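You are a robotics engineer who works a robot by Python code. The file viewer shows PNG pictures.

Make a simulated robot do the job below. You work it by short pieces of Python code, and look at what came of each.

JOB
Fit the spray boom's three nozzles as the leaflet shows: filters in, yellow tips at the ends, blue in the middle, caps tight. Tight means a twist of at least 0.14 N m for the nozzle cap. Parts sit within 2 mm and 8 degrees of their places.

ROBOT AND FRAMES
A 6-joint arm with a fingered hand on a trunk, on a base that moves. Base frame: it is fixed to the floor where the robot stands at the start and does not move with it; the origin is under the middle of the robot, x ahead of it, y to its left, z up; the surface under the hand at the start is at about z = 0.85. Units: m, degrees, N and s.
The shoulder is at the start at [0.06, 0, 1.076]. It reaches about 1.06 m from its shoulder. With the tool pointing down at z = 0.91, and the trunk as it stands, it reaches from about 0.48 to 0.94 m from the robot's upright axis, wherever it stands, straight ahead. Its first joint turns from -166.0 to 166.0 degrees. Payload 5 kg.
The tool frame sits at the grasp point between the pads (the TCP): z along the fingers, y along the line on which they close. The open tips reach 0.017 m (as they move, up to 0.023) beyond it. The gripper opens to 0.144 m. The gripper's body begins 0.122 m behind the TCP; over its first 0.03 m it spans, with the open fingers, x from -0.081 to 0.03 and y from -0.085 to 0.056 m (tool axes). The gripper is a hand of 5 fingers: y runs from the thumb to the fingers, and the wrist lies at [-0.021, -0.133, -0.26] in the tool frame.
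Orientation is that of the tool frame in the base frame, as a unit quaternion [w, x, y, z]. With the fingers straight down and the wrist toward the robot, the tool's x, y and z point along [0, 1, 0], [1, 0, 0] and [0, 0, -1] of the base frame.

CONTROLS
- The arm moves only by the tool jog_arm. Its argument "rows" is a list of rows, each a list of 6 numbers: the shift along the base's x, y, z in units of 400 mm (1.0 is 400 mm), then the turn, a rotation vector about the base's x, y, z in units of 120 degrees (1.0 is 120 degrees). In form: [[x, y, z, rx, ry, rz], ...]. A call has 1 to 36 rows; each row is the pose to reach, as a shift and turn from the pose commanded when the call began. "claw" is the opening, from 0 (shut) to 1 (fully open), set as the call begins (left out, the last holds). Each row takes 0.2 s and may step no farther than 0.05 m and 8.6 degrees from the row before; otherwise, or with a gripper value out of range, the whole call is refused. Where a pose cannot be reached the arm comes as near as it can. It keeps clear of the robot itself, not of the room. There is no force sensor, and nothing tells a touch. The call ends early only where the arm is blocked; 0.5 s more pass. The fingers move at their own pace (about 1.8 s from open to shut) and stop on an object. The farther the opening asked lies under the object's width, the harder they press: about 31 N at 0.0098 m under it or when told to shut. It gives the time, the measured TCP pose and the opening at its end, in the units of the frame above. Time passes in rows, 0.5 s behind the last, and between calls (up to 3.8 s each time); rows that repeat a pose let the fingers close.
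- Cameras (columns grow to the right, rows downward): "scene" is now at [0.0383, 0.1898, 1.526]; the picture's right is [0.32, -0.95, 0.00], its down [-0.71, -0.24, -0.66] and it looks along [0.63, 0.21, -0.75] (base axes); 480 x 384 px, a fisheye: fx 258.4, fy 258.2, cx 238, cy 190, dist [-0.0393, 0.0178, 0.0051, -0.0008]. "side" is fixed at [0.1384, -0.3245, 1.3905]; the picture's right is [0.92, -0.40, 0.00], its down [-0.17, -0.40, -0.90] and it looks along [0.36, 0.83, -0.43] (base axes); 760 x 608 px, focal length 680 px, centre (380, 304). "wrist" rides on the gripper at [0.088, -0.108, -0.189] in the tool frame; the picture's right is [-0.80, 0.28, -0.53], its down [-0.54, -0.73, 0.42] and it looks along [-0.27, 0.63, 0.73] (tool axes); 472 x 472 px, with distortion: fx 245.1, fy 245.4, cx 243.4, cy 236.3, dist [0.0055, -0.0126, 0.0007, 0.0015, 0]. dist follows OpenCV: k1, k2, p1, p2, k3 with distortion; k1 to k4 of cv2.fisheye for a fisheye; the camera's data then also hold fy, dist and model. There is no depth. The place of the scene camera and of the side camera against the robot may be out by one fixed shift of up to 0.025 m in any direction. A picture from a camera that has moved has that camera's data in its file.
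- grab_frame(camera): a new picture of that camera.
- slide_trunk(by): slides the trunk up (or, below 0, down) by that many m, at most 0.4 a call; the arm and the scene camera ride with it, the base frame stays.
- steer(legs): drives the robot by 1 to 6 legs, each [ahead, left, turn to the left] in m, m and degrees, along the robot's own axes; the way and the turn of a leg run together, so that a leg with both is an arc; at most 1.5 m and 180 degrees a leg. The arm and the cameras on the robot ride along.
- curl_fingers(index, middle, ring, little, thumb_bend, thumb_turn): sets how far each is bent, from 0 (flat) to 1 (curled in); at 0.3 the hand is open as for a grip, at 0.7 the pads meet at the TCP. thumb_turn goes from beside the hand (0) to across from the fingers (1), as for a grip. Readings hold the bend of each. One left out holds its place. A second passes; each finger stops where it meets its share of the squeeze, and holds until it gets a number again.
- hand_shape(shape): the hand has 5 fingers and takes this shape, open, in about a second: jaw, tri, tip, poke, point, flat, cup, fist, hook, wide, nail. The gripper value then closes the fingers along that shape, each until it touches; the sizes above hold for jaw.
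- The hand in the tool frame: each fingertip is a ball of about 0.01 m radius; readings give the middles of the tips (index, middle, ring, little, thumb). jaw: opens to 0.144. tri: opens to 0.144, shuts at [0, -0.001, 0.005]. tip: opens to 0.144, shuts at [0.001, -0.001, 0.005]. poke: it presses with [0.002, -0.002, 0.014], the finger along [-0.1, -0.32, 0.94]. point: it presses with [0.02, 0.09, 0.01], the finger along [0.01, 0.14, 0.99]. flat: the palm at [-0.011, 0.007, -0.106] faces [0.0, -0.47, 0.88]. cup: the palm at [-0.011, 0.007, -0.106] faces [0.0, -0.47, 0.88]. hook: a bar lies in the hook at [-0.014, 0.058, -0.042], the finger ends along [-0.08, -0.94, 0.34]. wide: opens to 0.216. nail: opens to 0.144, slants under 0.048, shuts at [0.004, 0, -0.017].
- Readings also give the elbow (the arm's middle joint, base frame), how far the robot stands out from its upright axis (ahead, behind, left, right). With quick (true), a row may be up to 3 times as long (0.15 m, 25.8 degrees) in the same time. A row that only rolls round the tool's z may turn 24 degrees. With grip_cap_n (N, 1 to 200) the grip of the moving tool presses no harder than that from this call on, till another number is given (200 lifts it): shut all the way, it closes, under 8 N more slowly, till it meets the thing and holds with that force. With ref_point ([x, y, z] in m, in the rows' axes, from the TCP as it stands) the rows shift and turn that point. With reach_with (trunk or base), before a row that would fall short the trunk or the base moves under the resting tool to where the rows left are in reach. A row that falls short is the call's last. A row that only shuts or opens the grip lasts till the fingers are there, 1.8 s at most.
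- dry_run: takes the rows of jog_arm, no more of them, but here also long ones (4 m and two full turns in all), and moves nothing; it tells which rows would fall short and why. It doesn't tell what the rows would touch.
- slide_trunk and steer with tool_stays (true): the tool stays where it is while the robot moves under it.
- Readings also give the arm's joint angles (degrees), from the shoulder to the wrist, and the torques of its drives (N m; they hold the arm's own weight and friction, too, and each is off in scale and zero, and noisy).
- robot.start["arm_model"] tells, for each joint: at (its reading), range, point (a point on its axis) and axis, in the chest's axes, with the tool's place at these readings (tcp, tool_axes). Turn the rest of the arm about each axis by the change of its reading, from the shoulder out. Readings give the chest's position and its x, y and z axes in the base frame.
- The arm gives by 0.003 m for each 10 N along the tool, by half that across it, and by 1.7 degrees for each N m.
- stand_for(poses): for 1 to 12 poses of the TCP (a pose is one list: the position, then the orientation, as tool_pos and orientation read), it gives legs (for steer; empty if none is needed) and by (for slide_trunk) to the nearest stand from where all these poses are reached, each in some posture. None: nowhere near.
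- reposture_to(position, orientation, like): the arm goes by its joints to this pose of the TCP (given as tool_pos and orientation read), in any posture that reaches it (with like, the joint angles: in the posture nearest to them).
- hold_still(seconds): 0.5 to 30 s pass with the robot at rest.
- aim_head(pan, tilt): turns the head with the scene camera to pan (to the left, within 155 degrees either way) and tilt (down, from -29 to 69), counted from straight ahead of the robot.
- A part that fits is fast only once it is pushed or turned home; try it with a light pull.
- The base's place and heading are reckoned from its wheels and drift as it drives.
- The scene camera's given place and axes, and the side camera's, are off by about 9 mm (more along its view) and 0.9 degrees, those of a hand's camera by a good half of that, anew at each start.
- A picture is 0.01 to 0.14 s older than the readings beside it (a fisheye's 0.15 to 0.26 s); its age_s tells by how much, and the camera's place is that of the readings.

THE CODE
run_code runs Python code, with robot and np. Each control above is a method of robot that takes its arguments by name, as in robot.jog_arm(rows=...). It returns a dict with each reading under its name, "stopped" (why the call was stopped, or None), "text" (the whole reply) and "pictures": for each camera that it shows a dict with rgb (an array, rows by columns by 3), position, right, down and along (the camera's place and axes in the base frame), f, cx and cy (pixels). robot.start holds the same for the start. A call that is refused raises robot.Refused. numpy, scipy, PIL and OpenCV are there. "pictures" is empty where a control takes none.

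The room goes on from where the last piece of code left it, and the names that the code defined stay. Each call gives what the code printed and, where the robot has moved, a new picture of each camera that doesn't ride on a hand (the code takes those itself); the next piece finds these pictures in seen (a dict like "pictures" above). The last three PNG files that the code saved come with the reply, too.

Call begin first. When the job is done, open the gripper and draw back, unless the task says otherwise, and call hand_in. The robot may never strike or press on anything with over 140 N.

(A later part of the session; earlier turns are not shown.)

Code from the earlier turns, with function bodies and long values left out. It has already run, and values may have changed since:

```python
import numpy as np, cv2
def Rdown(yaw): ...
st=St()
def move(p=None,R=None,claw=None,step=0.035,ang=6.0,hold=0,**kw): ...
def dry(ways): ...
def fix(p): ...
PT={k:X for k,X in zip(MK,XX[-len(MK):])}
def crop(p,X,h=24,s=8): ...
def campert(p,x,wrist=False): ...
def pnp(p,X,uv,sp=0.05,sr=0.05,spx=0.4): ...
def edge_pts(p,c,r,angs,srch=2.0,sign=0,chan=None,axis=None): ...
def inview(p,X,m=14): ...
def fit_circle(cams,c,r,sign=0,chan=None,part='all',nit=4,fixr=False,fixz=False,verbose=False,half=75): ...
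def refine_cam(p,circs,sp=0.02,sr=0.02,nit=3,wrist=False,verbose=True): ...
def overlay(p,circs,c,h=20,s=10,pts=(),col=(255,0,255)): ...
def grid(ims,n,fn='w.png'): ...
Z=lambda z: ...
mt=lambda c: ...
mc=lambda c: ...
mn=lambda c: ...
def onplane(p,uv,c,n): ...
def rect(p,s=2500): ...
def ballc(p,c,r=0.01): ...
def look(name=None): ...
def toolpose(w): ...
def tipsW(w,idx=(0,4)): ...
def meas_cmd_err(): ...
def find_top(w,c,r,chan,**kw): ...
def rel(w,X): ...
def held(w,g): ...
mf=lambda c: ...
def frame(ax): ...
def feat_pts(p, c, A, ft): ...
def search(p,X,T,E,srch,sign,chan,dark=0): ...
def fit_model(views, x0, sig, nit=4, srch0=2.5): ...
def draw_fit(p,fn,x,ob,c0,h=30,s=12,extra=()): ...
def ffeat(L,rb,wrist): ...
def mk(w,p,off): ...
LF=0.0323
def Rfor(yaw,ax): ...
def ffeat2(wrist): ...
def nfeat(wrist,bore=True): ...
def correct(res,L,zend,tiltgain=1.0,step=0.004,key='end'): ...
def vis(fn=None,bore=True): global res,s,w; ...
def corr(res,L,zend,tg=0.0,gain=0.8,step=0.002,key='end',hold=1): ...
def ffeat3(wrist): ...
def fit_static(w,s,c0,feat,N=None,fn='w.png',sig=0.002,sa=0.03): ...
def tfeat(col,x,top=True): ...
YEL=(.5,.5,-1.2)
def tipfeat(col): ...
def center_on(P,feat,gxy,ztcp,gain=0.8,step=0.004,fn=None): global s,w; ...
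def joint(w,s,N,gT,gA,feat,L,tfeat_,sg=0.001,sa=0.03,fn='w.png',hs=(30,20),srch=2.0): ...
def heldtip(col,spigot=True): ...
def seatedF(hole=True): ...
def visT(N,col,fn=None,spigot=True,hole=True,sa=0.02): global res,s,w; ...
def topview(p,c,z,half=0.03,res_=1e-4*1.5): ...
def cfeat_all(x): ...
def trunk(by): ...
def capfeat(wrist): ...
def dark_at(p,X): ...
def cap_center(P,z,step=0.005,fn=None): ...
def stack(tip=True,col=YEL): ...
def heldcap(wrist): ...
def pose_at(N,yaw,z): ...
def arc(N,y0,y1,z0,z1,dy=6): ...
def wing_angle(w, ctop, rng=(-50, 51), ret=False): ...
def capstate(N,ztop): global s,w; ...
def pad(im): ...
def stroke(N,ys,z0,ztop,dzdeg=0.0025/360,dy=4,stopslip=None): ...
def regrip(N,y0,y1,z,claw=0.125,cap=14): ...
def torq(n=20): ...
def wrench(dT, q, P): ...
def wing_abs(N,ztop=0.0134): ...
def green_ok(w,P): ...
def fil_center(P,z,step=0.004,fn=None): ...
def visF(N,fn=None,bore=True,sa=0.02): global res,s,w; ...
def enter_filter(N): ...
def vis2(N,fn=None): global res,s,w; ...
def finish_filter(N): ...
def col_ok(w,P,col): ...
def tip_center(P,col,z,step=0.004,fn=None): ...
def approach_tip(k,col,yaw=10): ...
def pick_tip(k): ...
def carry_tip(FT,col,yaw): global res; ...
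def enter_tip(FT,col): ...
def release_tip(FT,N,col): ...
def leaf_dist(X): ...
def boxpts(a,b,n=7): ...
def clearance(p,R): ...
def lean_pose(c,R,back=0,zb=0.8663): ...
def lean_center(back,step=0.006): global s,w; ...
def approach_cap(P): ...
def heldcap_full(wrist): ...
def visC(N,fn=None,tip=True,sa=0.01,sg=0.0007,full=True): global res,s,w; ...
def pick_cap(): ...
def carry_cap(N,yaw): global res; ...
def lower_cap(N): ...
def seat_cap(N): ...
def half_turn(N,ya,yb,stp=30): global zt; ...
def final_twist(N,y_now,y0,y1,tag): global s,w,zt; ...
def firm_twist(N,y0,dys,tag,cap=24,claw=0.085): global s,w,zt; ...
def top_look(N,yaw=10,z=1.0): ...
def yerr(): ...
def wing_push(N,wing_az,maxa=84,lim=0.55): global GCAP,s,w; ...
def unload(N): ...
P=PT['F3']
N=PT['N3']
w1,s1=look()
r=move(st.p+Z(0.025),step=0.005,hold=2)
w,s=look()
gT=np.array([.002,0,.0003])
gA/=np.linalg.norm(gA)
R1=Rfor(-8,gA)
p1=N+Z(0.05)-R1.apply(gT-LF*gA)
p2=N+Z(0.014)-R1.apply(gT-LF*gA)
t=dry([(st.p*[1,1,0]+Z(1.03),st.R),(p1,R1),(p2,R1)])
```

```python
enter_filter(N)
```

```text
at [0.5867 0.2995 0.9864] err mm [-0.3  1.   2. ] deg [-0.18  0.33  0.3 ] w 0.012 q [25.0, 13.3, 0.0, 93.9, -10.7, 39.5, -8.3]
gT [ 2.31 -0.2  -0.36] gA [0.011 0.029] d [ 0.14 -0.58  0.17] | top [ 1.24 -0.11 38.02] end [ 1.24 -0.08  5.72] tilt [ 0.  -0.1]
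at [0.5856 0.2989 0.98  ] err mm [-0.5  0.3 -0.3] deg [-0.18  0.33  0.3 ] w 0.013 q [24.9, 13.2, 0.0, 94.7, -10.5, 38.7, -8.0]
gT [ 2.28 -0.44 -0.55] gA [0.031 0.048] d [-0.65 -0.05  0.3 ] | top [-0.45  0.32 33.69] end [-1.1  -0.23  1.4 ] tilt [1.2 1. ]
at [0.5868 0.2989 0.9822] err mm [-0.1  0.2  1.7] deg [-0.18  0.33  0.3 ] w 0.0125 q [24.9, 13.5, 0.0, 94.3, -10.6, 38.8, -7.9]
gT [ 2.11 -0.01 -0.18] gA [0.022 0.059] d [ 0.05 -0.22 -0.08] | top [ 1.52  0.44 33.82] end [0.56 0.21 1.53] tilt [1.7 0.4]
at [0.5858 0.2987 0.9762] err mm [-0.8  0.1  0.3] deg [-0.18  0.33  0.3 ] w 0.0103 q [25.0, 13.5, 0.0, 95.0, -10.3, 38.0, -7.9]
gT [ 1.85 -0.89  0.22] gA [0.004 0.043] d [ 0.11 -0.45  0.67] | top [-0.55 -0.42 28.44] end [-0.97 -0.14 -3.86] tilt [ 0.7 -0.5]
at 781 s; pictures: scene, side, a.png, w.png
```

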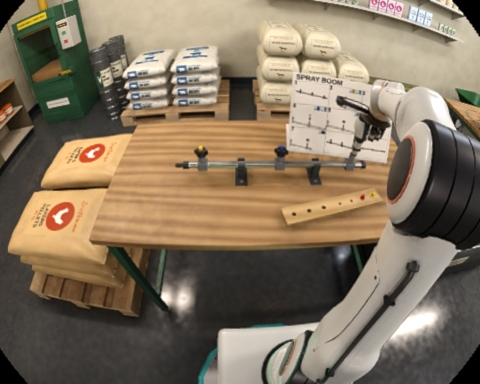

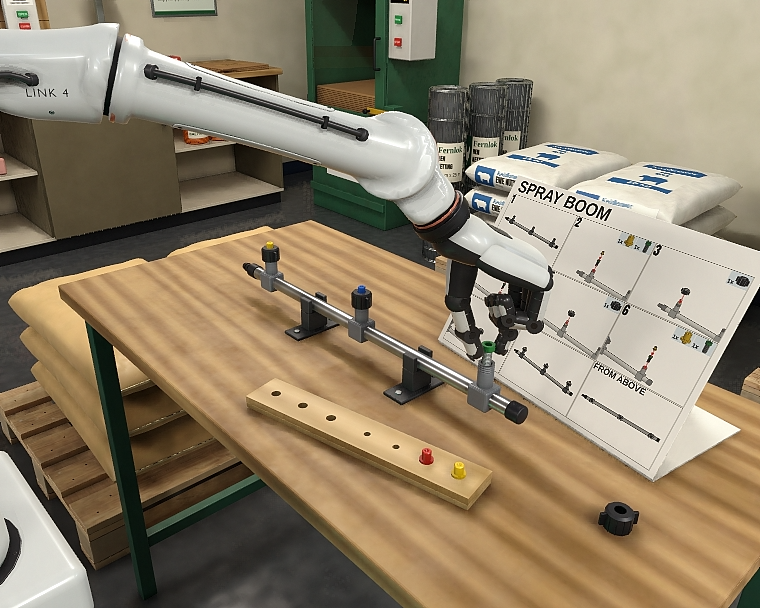

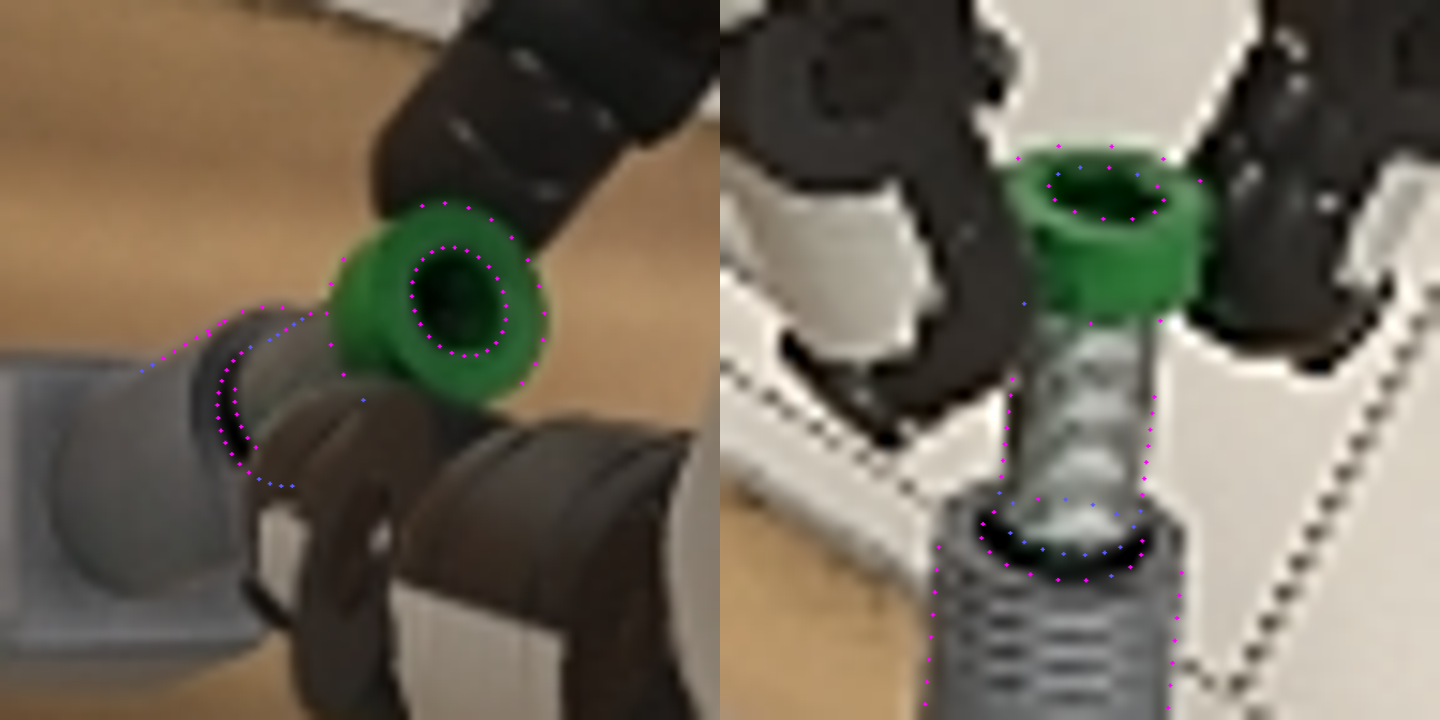

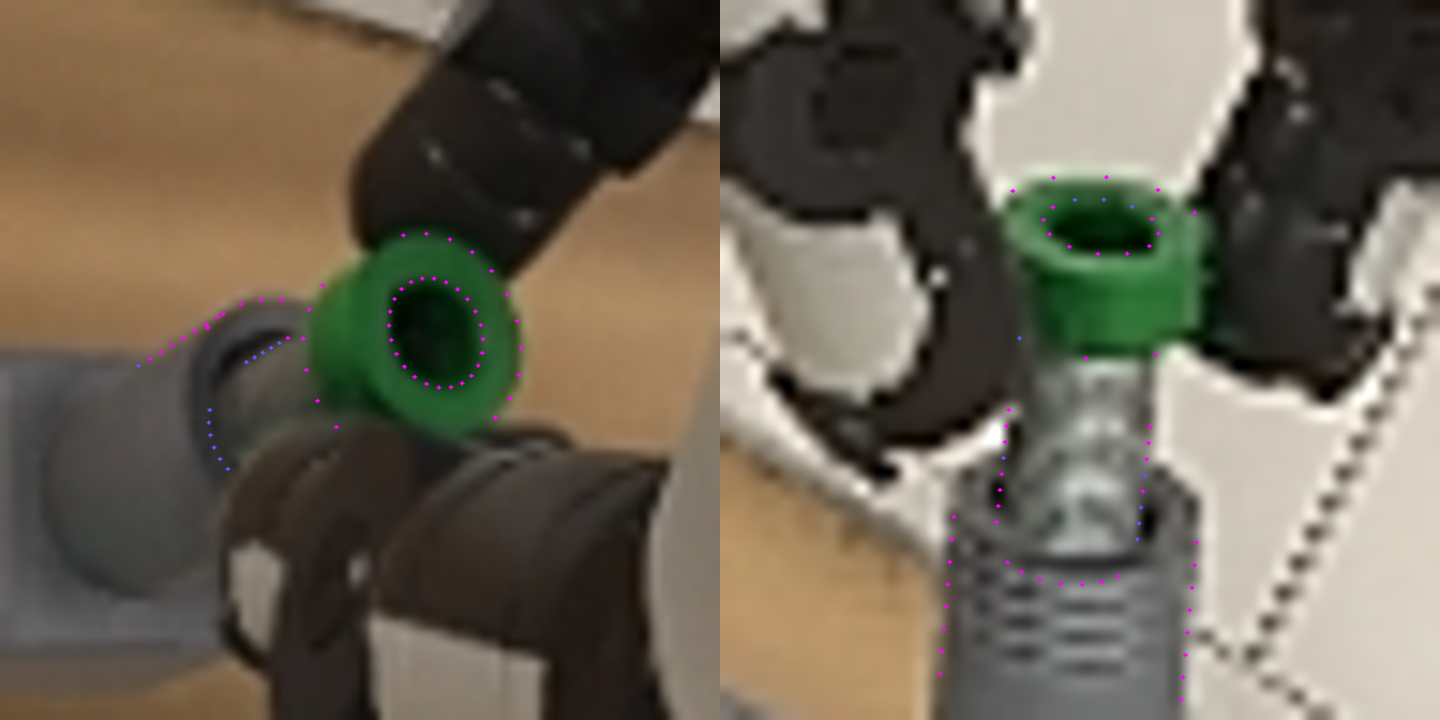

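```python
FT=finish_filter(N)
w,s=look()
grid([overlay(p,[],N+Z(.004),h,720//(2*h)) for p,h in ((w,36),(s,24))],2)
```

```text
at [0.5865 0.2998 0.9694] err mm [-0.4  1.   1.9] deg [-0.18  0.33  0.3 ] w 0.0103 q [24.9, 13.7, 0.0, 95.7, -10.2, 36.9, -7.3]
gT [ 2.34 -0.95  0.17] gA [0.006 0.043] d [-0.44 -0.31  0.21] | top [-0.5   1.34 21.16] end [ -0.9    1.56 -11.13] tilt [ 0.7 -0.4]
at [0.5868 0.3002 0.9598] err mm [-0.4  2.   1.3] deg [-0.19  0.17  0.3 ] w 0.0103 q [24.9, 14.3, 0.0, 96.2, -9.8, 35.5, -6.9]
gT [ 2.2  -1.43  0.43] gA [0.009 0.043] d [ 0.47 -0.85  0.57] | top [ 0.15  1.   12.4 ] end [ -0.25   1.18 -19.89] tilt [ 0.7 -0.3]
at [0.5877 0.2991 0.958 ] err mm [ 0.5  0.9 -0.5] deg [-0.18  0.33  0.3 ] w 0.0353 q [24.9, 14.4, 0.0, 96.4, -9.7, 35.3, -6.9]
at [0.5874 0.2986 0.9999] err mm [0.2 0.4 1.4] deg [-0.18  0.33  0.3 ] w 0.0353 q [25.0, 13.0, 0.0, 92.4, -11.2, 41.7, -8.9]
seat [-0.1491  0.1268  8.5295] [-0.3091  0.956 ] [ 0.0494 -0.3919  0.3391]
at 787 s; pictures: scene, side, a.png, w.png
```

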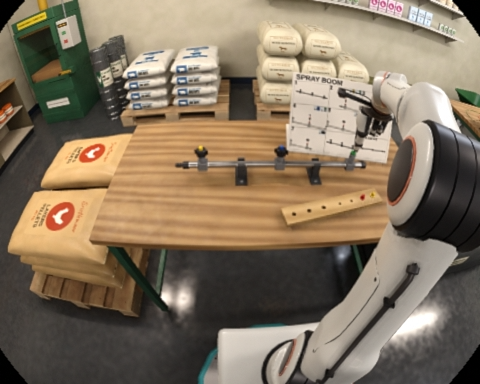

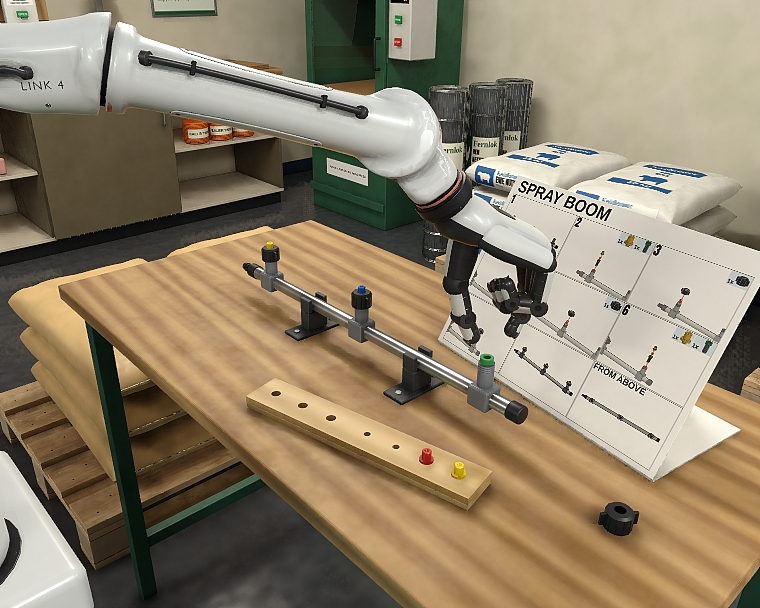

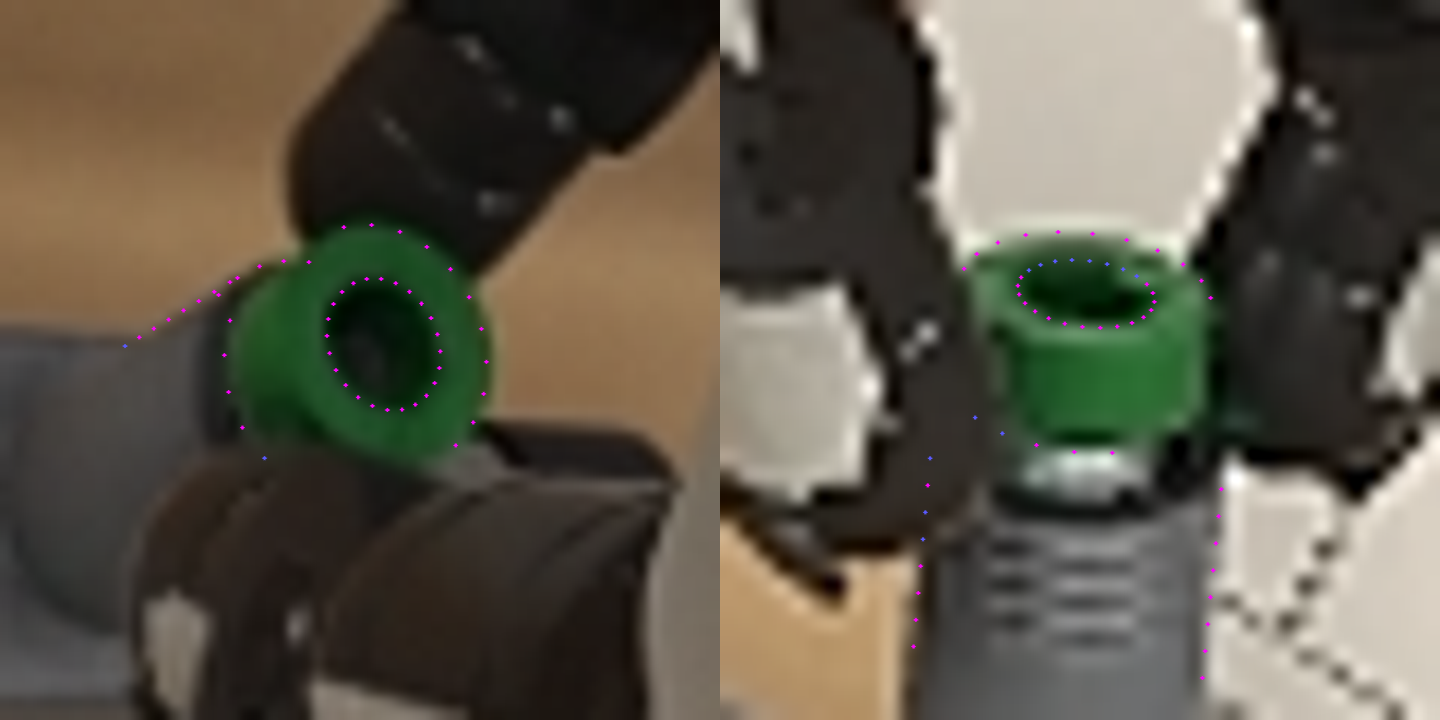

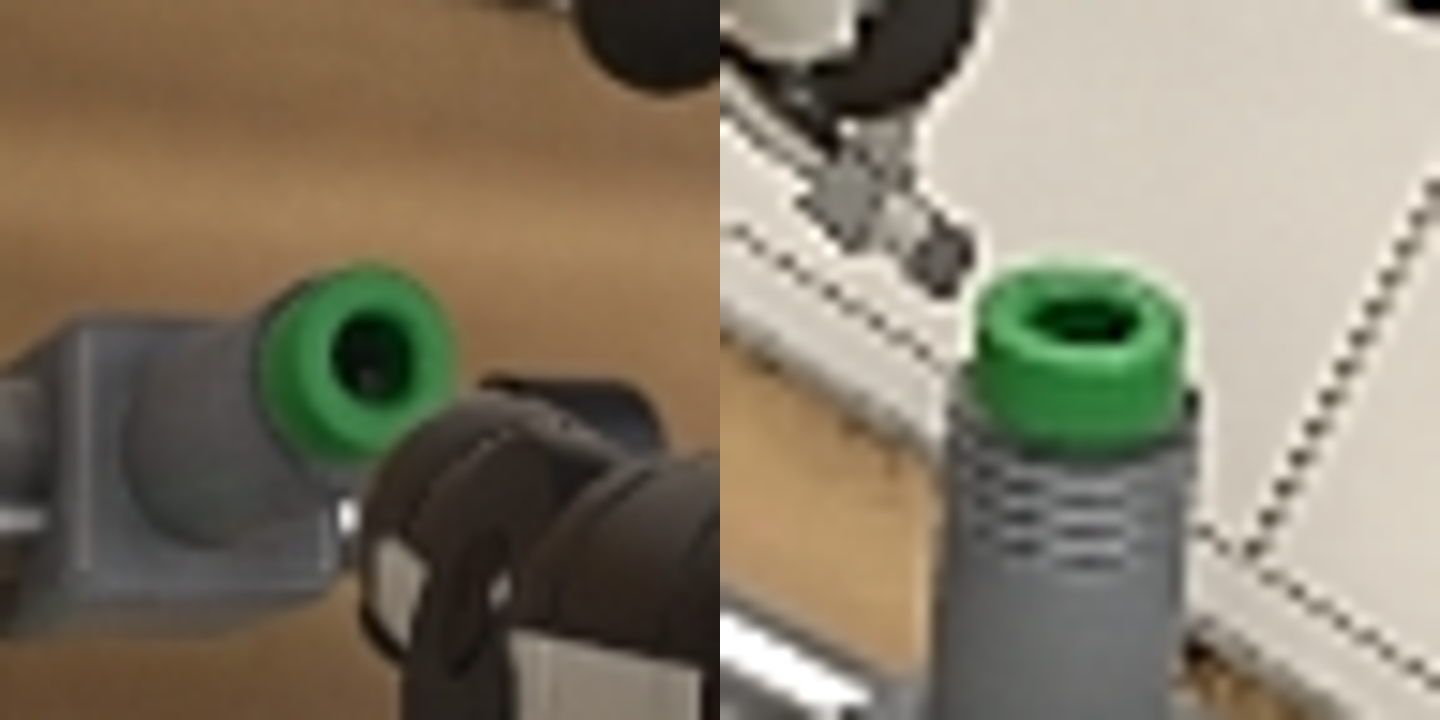

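```python
t=dry([(st.p*[1,1,0]+Z(1.03),st.R),(PT['Y2']+Z(0.15),Rdown(3)),(PT['Y2']+Z(0.004),Rdown(3))]);print(t[:60]);assert t.startswith('every')
approach_tip('Y2',YEL,yaw=3)
```

```text
every row is in reach
fingertips at the last pose, as now be
at [0.4928 0.206  0.911 ] err mm [-2.  -0.5  0.5] deg [ 0.   -0.16  0.32] w 0.0239 q [40.4, 8.6, 0.0, 110.1, 21.4, 35.1, -56.2]
[-0.4246  0.2068 -0.0479]
rel [-0.03  1.59 30.74] tcp z 0.9115 [0.0018, 0.0221, 0.0061] [0.0, -0.023, 0.0047]
at [0.4959 0.2058 0.8925] err mm [-0.3  0.3  0.5] deg [ 0.08 -0.08  0.24] w 0.0239 q [40.3, 10.3, 0.0, 110.9, 24.1, 32.8, -57.9]
rel [ 0.58 -1.49 11.38] tcp z 0.8922 [0.0018, 0.0221, 0.0061] [0.0, -0.023, 0.0047]
at [0.4941 0.2052 0.889 ] err mm [-0.9  0.2  1.1] deg [ 0.   -0.16  0.24] w 0.0239 q [40.4, 10.3, 0.0, 111.4, 25.1, 32.2, -58.8]
rel [1.18 0.56 8.63] tcp z 0.8895 [0.0018, 0.0221, 0.0061] [0.0, -0.023, 0.0047]
rel [1.19 0.56 8.62] tcp z 0.8895 [0.0018, 0.0221, 0.0061] [0.0, -0.023, 0.0047]
at [0.495  0.2048 0.8858] err mm [-0.4 -0.2  1.8] deg [ 0.01 -0.32  0.24] w 0.0239 q [40.4, 10.6, 0.0, 111.6, 25.6, 31.8, -59.1]
rel [ 1.17 -0.11  4.69] tcp z 0.8858 [0.0018, 0.0221, 0.0061] [0.0, -0.023, 0.0047]
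at 794 s; pictures: scene, side, w.png
```

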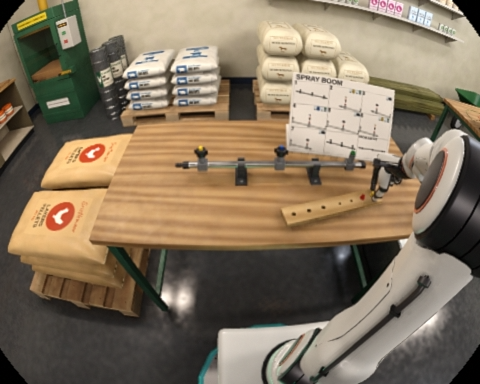

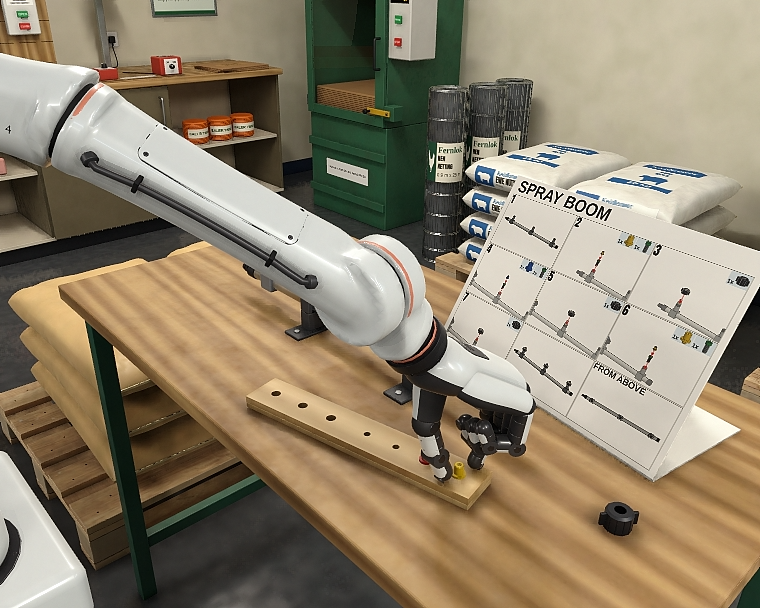

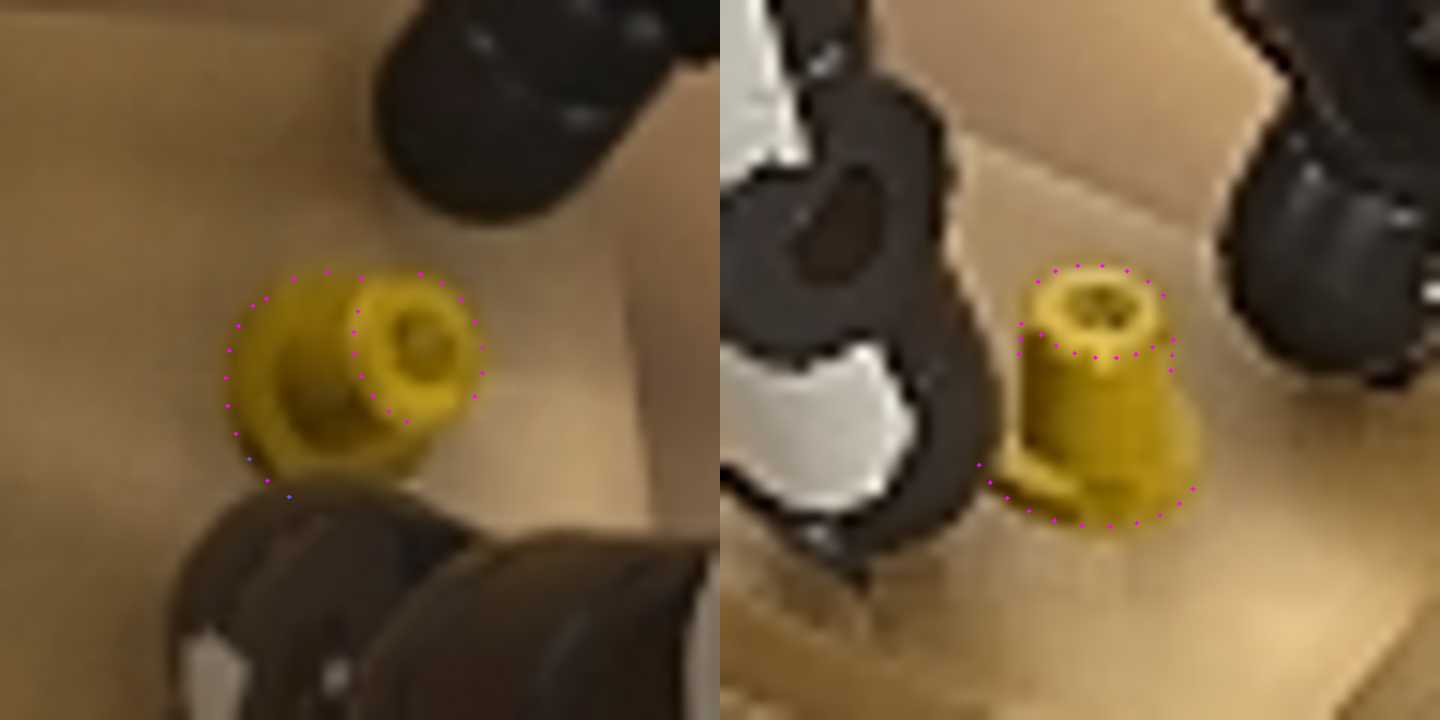

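```python
move(st.p-Z(0.0006),hold=1)
tip_center(PT['Y2'],YEL,None)
pick_tip('Y2')
```

```text
at [0.4949 0.2046 0.8857] err mm [-0.5 -0.4  2.3] deg [ 0.09 -0.24  0.32] w 0.0243 q [40.5, 10.6, 0.0, 111.6, 25.9, 31.8, -59.4]
rel [ 1.37 -0.03  4.66] tcp z 0.8858 [-0.0002, 0.0221, 0.0058] [0.0, -0.023, 0.0047]
at [0.4934 0.2053 0.8853] err mm [-2.   0.3  1.9] deg [ 0.08 -0.08  0.24] w 0.0102 q [40.5, 10.7, 0.0, 111.6, 25.8, 31.8, -59.3]
[0.0021, 0.0127, 0.0054] [0.001, -0.015, 0.0034]
at [0.4933 0.2062 0.8937] err mm [-2.1  1.2  0.3] deg [ 0.   -0.16  0.24] w 0.0078 q [40.4, 10.0, 0.0, 111.1, 24.2, 32.8, -58.1]
[0.0019, 0.0135, 0.0055] [0.0009, -0.0139, 0.0033]
at 799 s; pictures: scene, side, w.png
```

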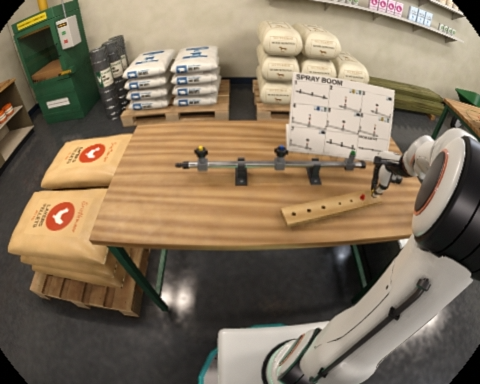

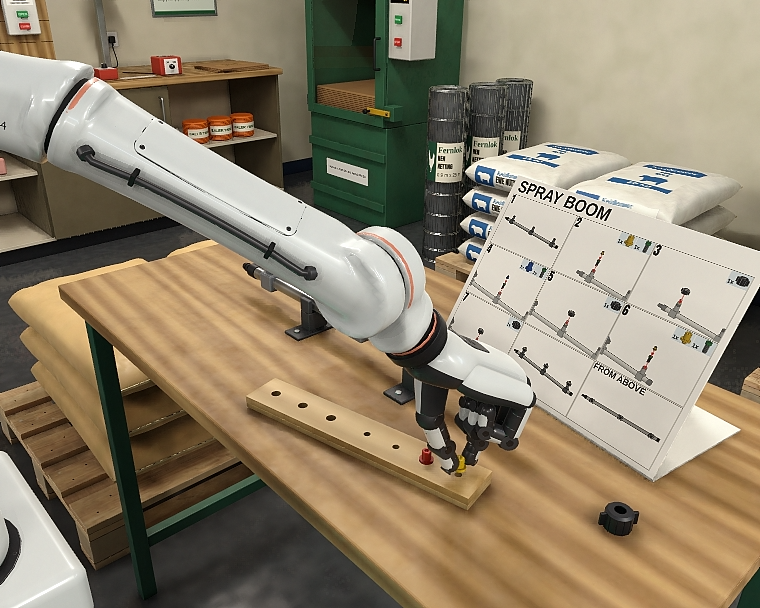

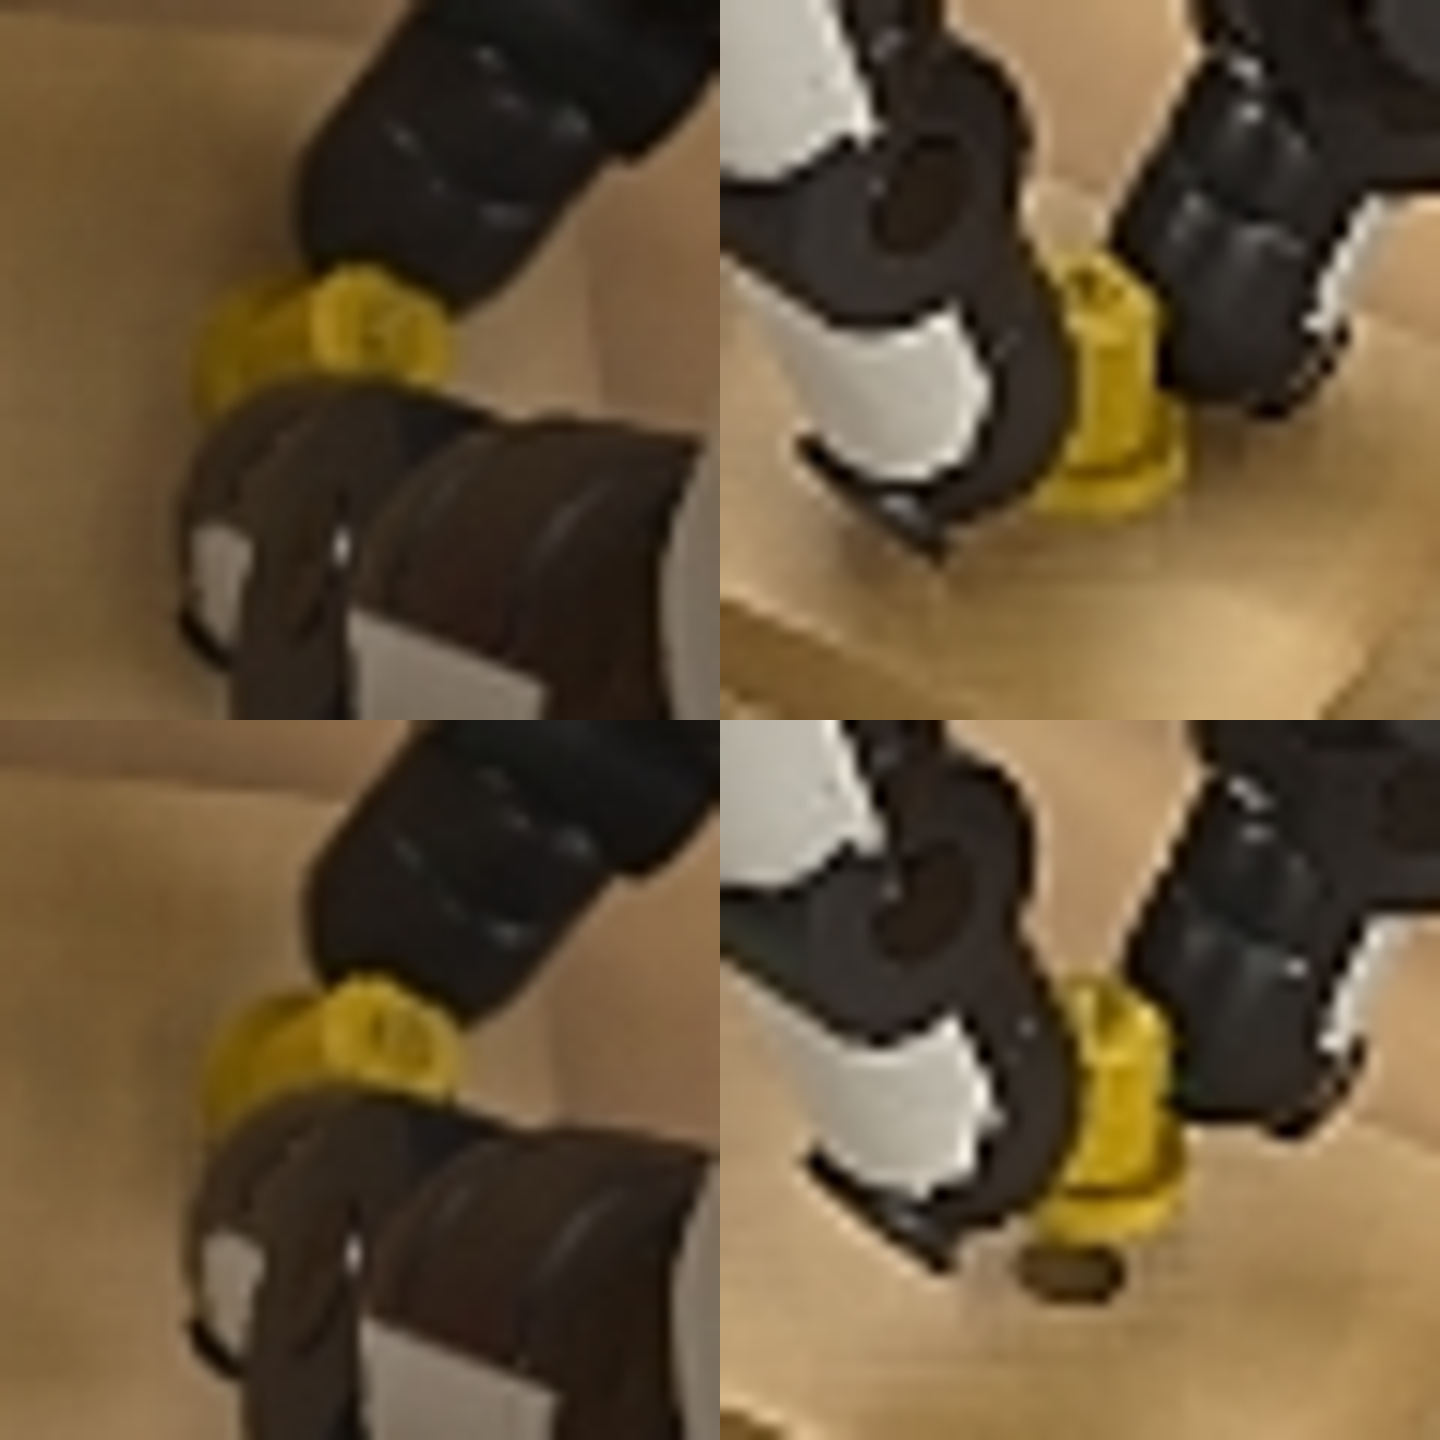

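```python
print(FT, clearance(FT+Z(0.015),Rdown(-10)))
carry_tip(FT,YEL,-10)
```

```text
[0.5855 0.3013 0.9568] 0.06835043042665809
at [0.5848 0.2992 0.9943] err mm [ 0.5 -0.4  0.8] deg [-0.03 -0.13  0.26] w 0.0074 q [24.4, 10.7, 0.0, 97.1, -12.7, 35.5, -2.3]
gT [2.28 1.22 3.89] gA [0.057 0.071] d [0.17 0.06 0.05] | top [ 0.53  0.6  33.86] end [ 0.61 -0.15 14.87] tilt [-0.2  2.3]
gT [2.33 1.32 4.  ] gA [0.07  0.074] d [0.13 0.11 0.13] | top [ 0.6   0.69 33.85] end [ 0.59 -0.29 14.87] tilt [0.  2.9]
at 805 s; pictures: scene, side, w.png
```

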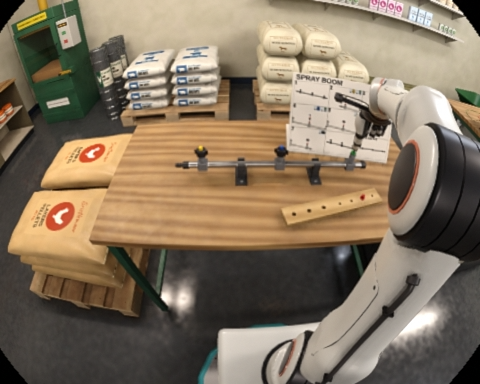

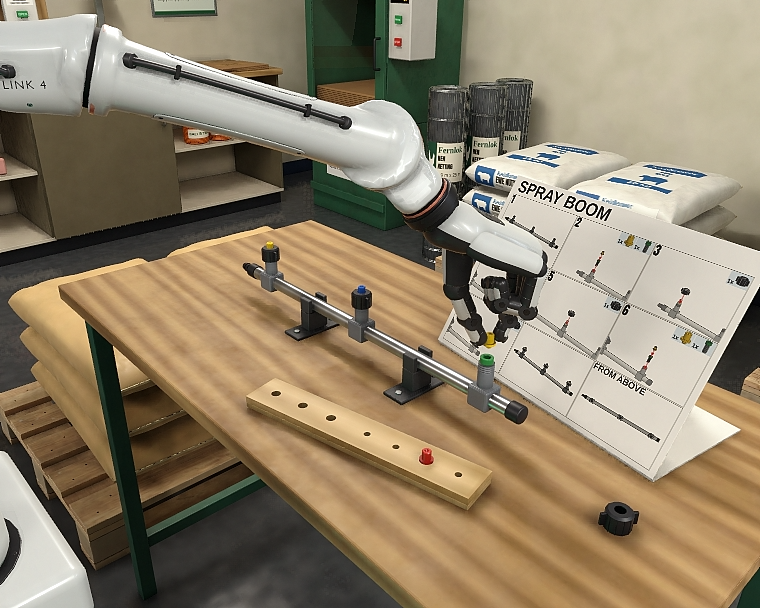

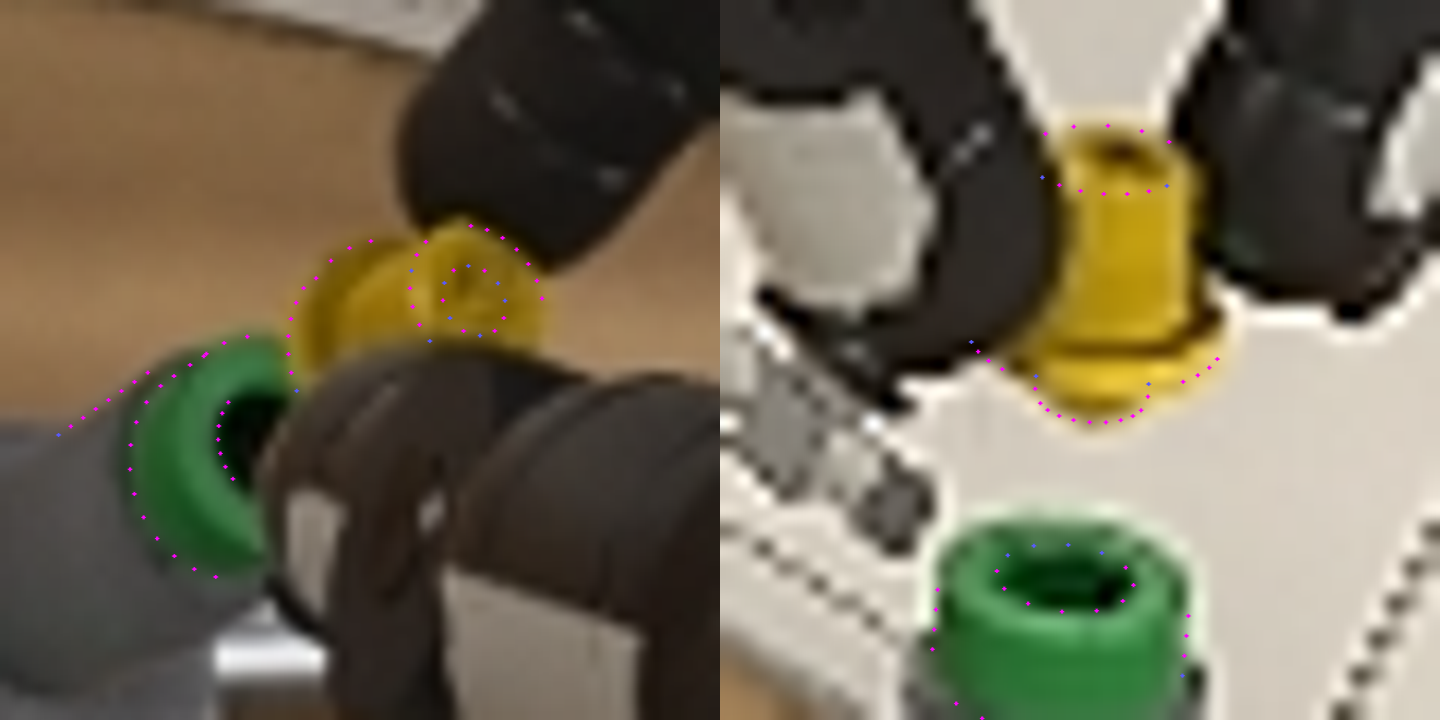

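```python
enter_tip(FT,YEL)
```

```text
at [0.5834 0.2997 0.9844] err mm [-0.4  0.7 -0.2] deg [-0.37 -0.    0.16] w 0.0074 q [25.4, 11.0, 0.0, 98.1, -8.4, 34.2, -4.8]
gT [2.4  1.26 3.84] gA [0.079 0.073] d [-0.38 -0.06 -0.02] | top [-0.89  0.33 23.94] end [-0.94 -0.25  4.95] tilt [0.1 1.8]
at [0.5835 0.2994 0.9828] err mm [-1.   0.2  1.5] deg [-0.46 -0.08  0.23] w 0.0074 q [25.2, 11.2, 0.0, 98.1, -8.6, 33.8, -4.5]
gT [2.41 1.39 3.91] gA [0.085 0.074] d [ 0.44  0.17 -0.07] | top [ 0.44  1.44 21.77] end [0.37 0.75 2.78] tilt [0.2 2.1]
at [0.5838 0.3004 0.9812] err mm [-0.4  1.7  1.1] deg [-0.46 -0.08  0.16] w 0.0056 q [25.2, 11.3, 0.0, 98.2, -8.5, 33.6, -4.5]
gT [2.2  1.26 3.98] gA [0.105 0.075] d [ 0.54  0.04 -0.04] | top [ 0.31  0.86 20.03] end [ 0.12 -0.21  1.06] tilt [0.6 3.2]
at [0.5836 0.2976 0.977 ] err mm [-0.5 -1.2 -0. ] deg [-0.29  0.07  0.24] w 0.0086 q [25.5, 11.4, 0.0, 98.6, -8.0, 33.0, -4.8]
gT [2.55 1.37 3.6 ] gA [0.102 0.074] d [ 0.11  0.79 -0.16] | top [ 0.08 -0.64 16.13] end [-0.08 -1.62 -2.84] tilt [0.5 3. ]
at [0.584  0.3    0.9753] err mm [-0.2  0.6  0. ] deg [-0.38 -0.01  0.24] w 0.0073 q [25.3, 11.5, 0.0, 98.8, -8.2, 32.7, -4.3]
gT [2.45 1.34 4.18] gA [0.1   0.074] d [ 0.17 -0.25 -0.4 ] | top [ 0.46  0.81 13.68] end [ 0.32 -0.16 -5.29] tilt [0.4 2.9]
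at 810 s; pictures: scene, side, a.png, w.png
```

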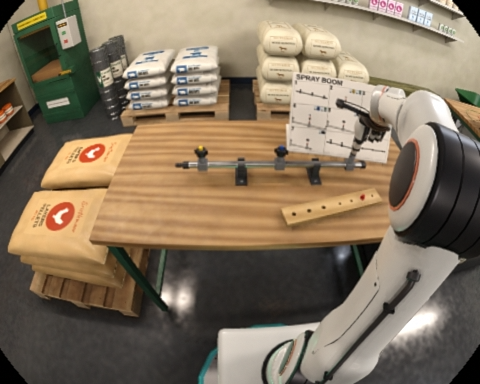

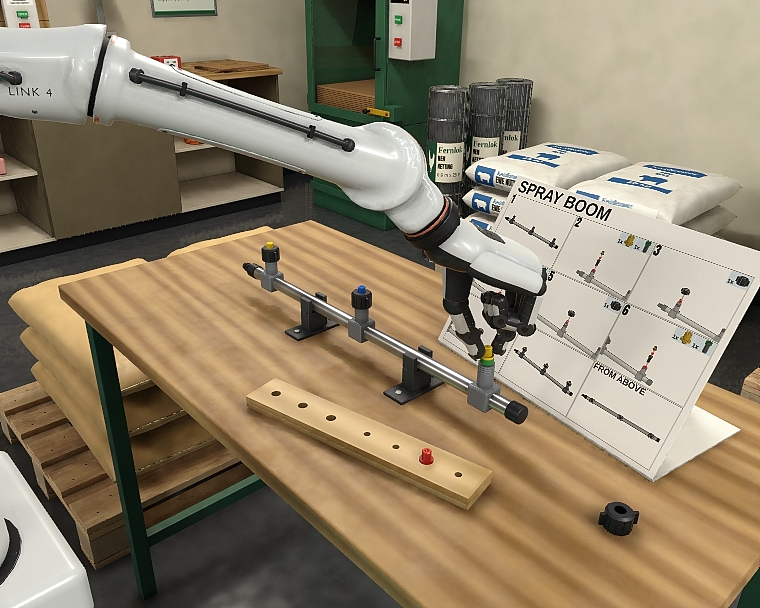

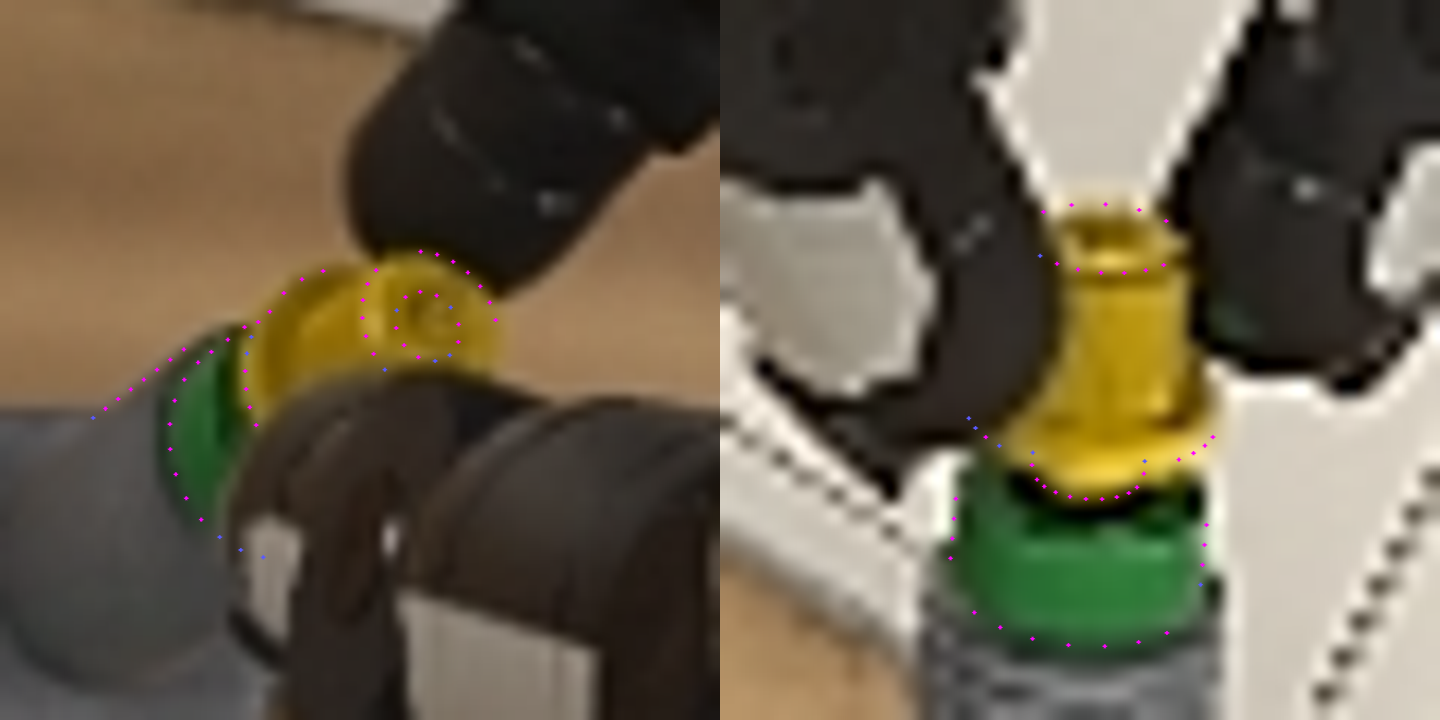

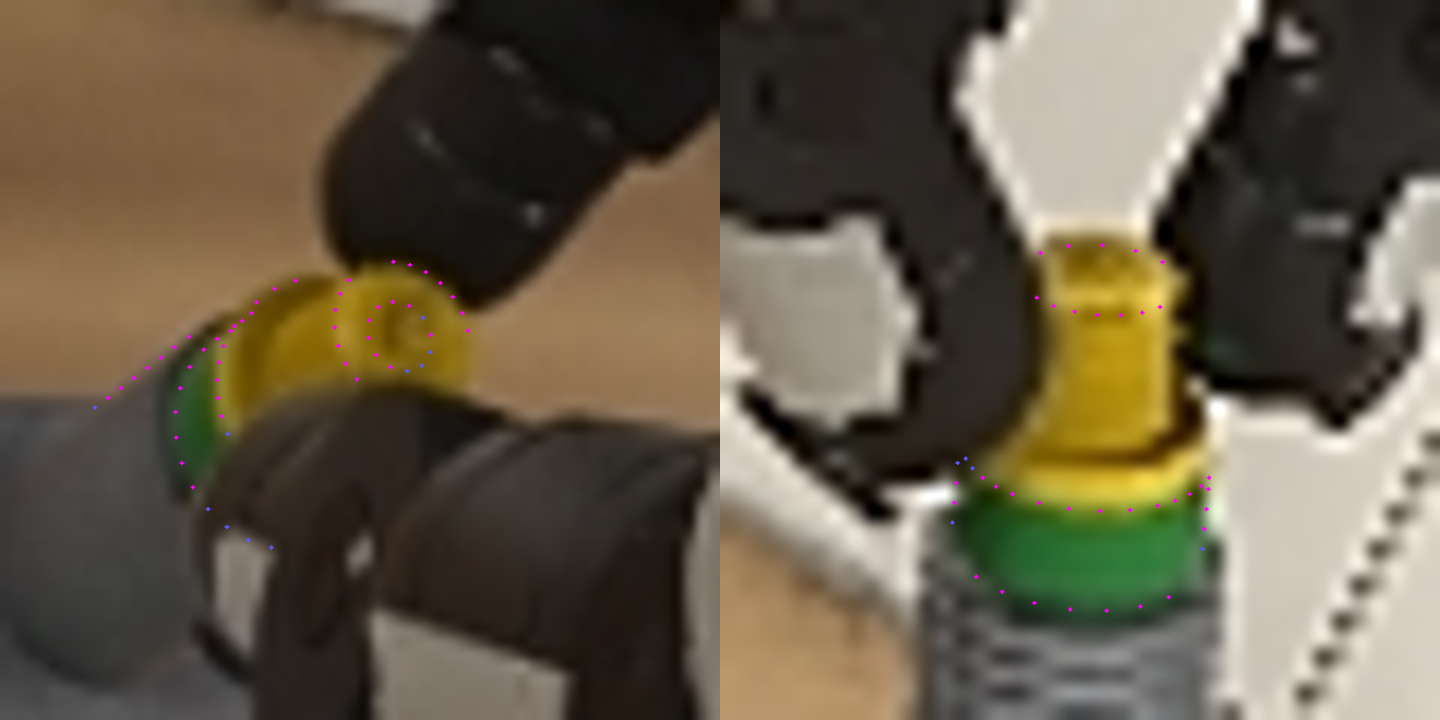

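```python
c=release_tip(FT,N,YEL)
```

```text
at [0.5839 0.3    0.9752] err mm [-0.3  0.6  0.4] deg [-0.38 -0.01  0.24] w 0.0088 q [25.3, 11.5, 0.0, 98.8, -8.2, 32.7, -4.3]
at [0.5839 0.3    0.9752] err mm [-0.3  0.6  0.4] deg [-0.38 -0.01  0.24] w 0.0293 q [25.3, 11.5, 0.0, 98.8, -8.2, 32.7, -4.3]
at [0.5844 0.3001 1.0099] err mm [0.2 0.7 0.1] deg [-0.37 -0.    0.16] w 0.0293 q [25.3, 10.2, 0.0, 95.4, -9.7, 38.2, -5.7]
tip seat [-0.5919  0.3798 23.0847] [-0.303   0.5774] [-0.6072 -0.8379 -0.0191]
at 815 s; pictures: scene, side, a.png
```

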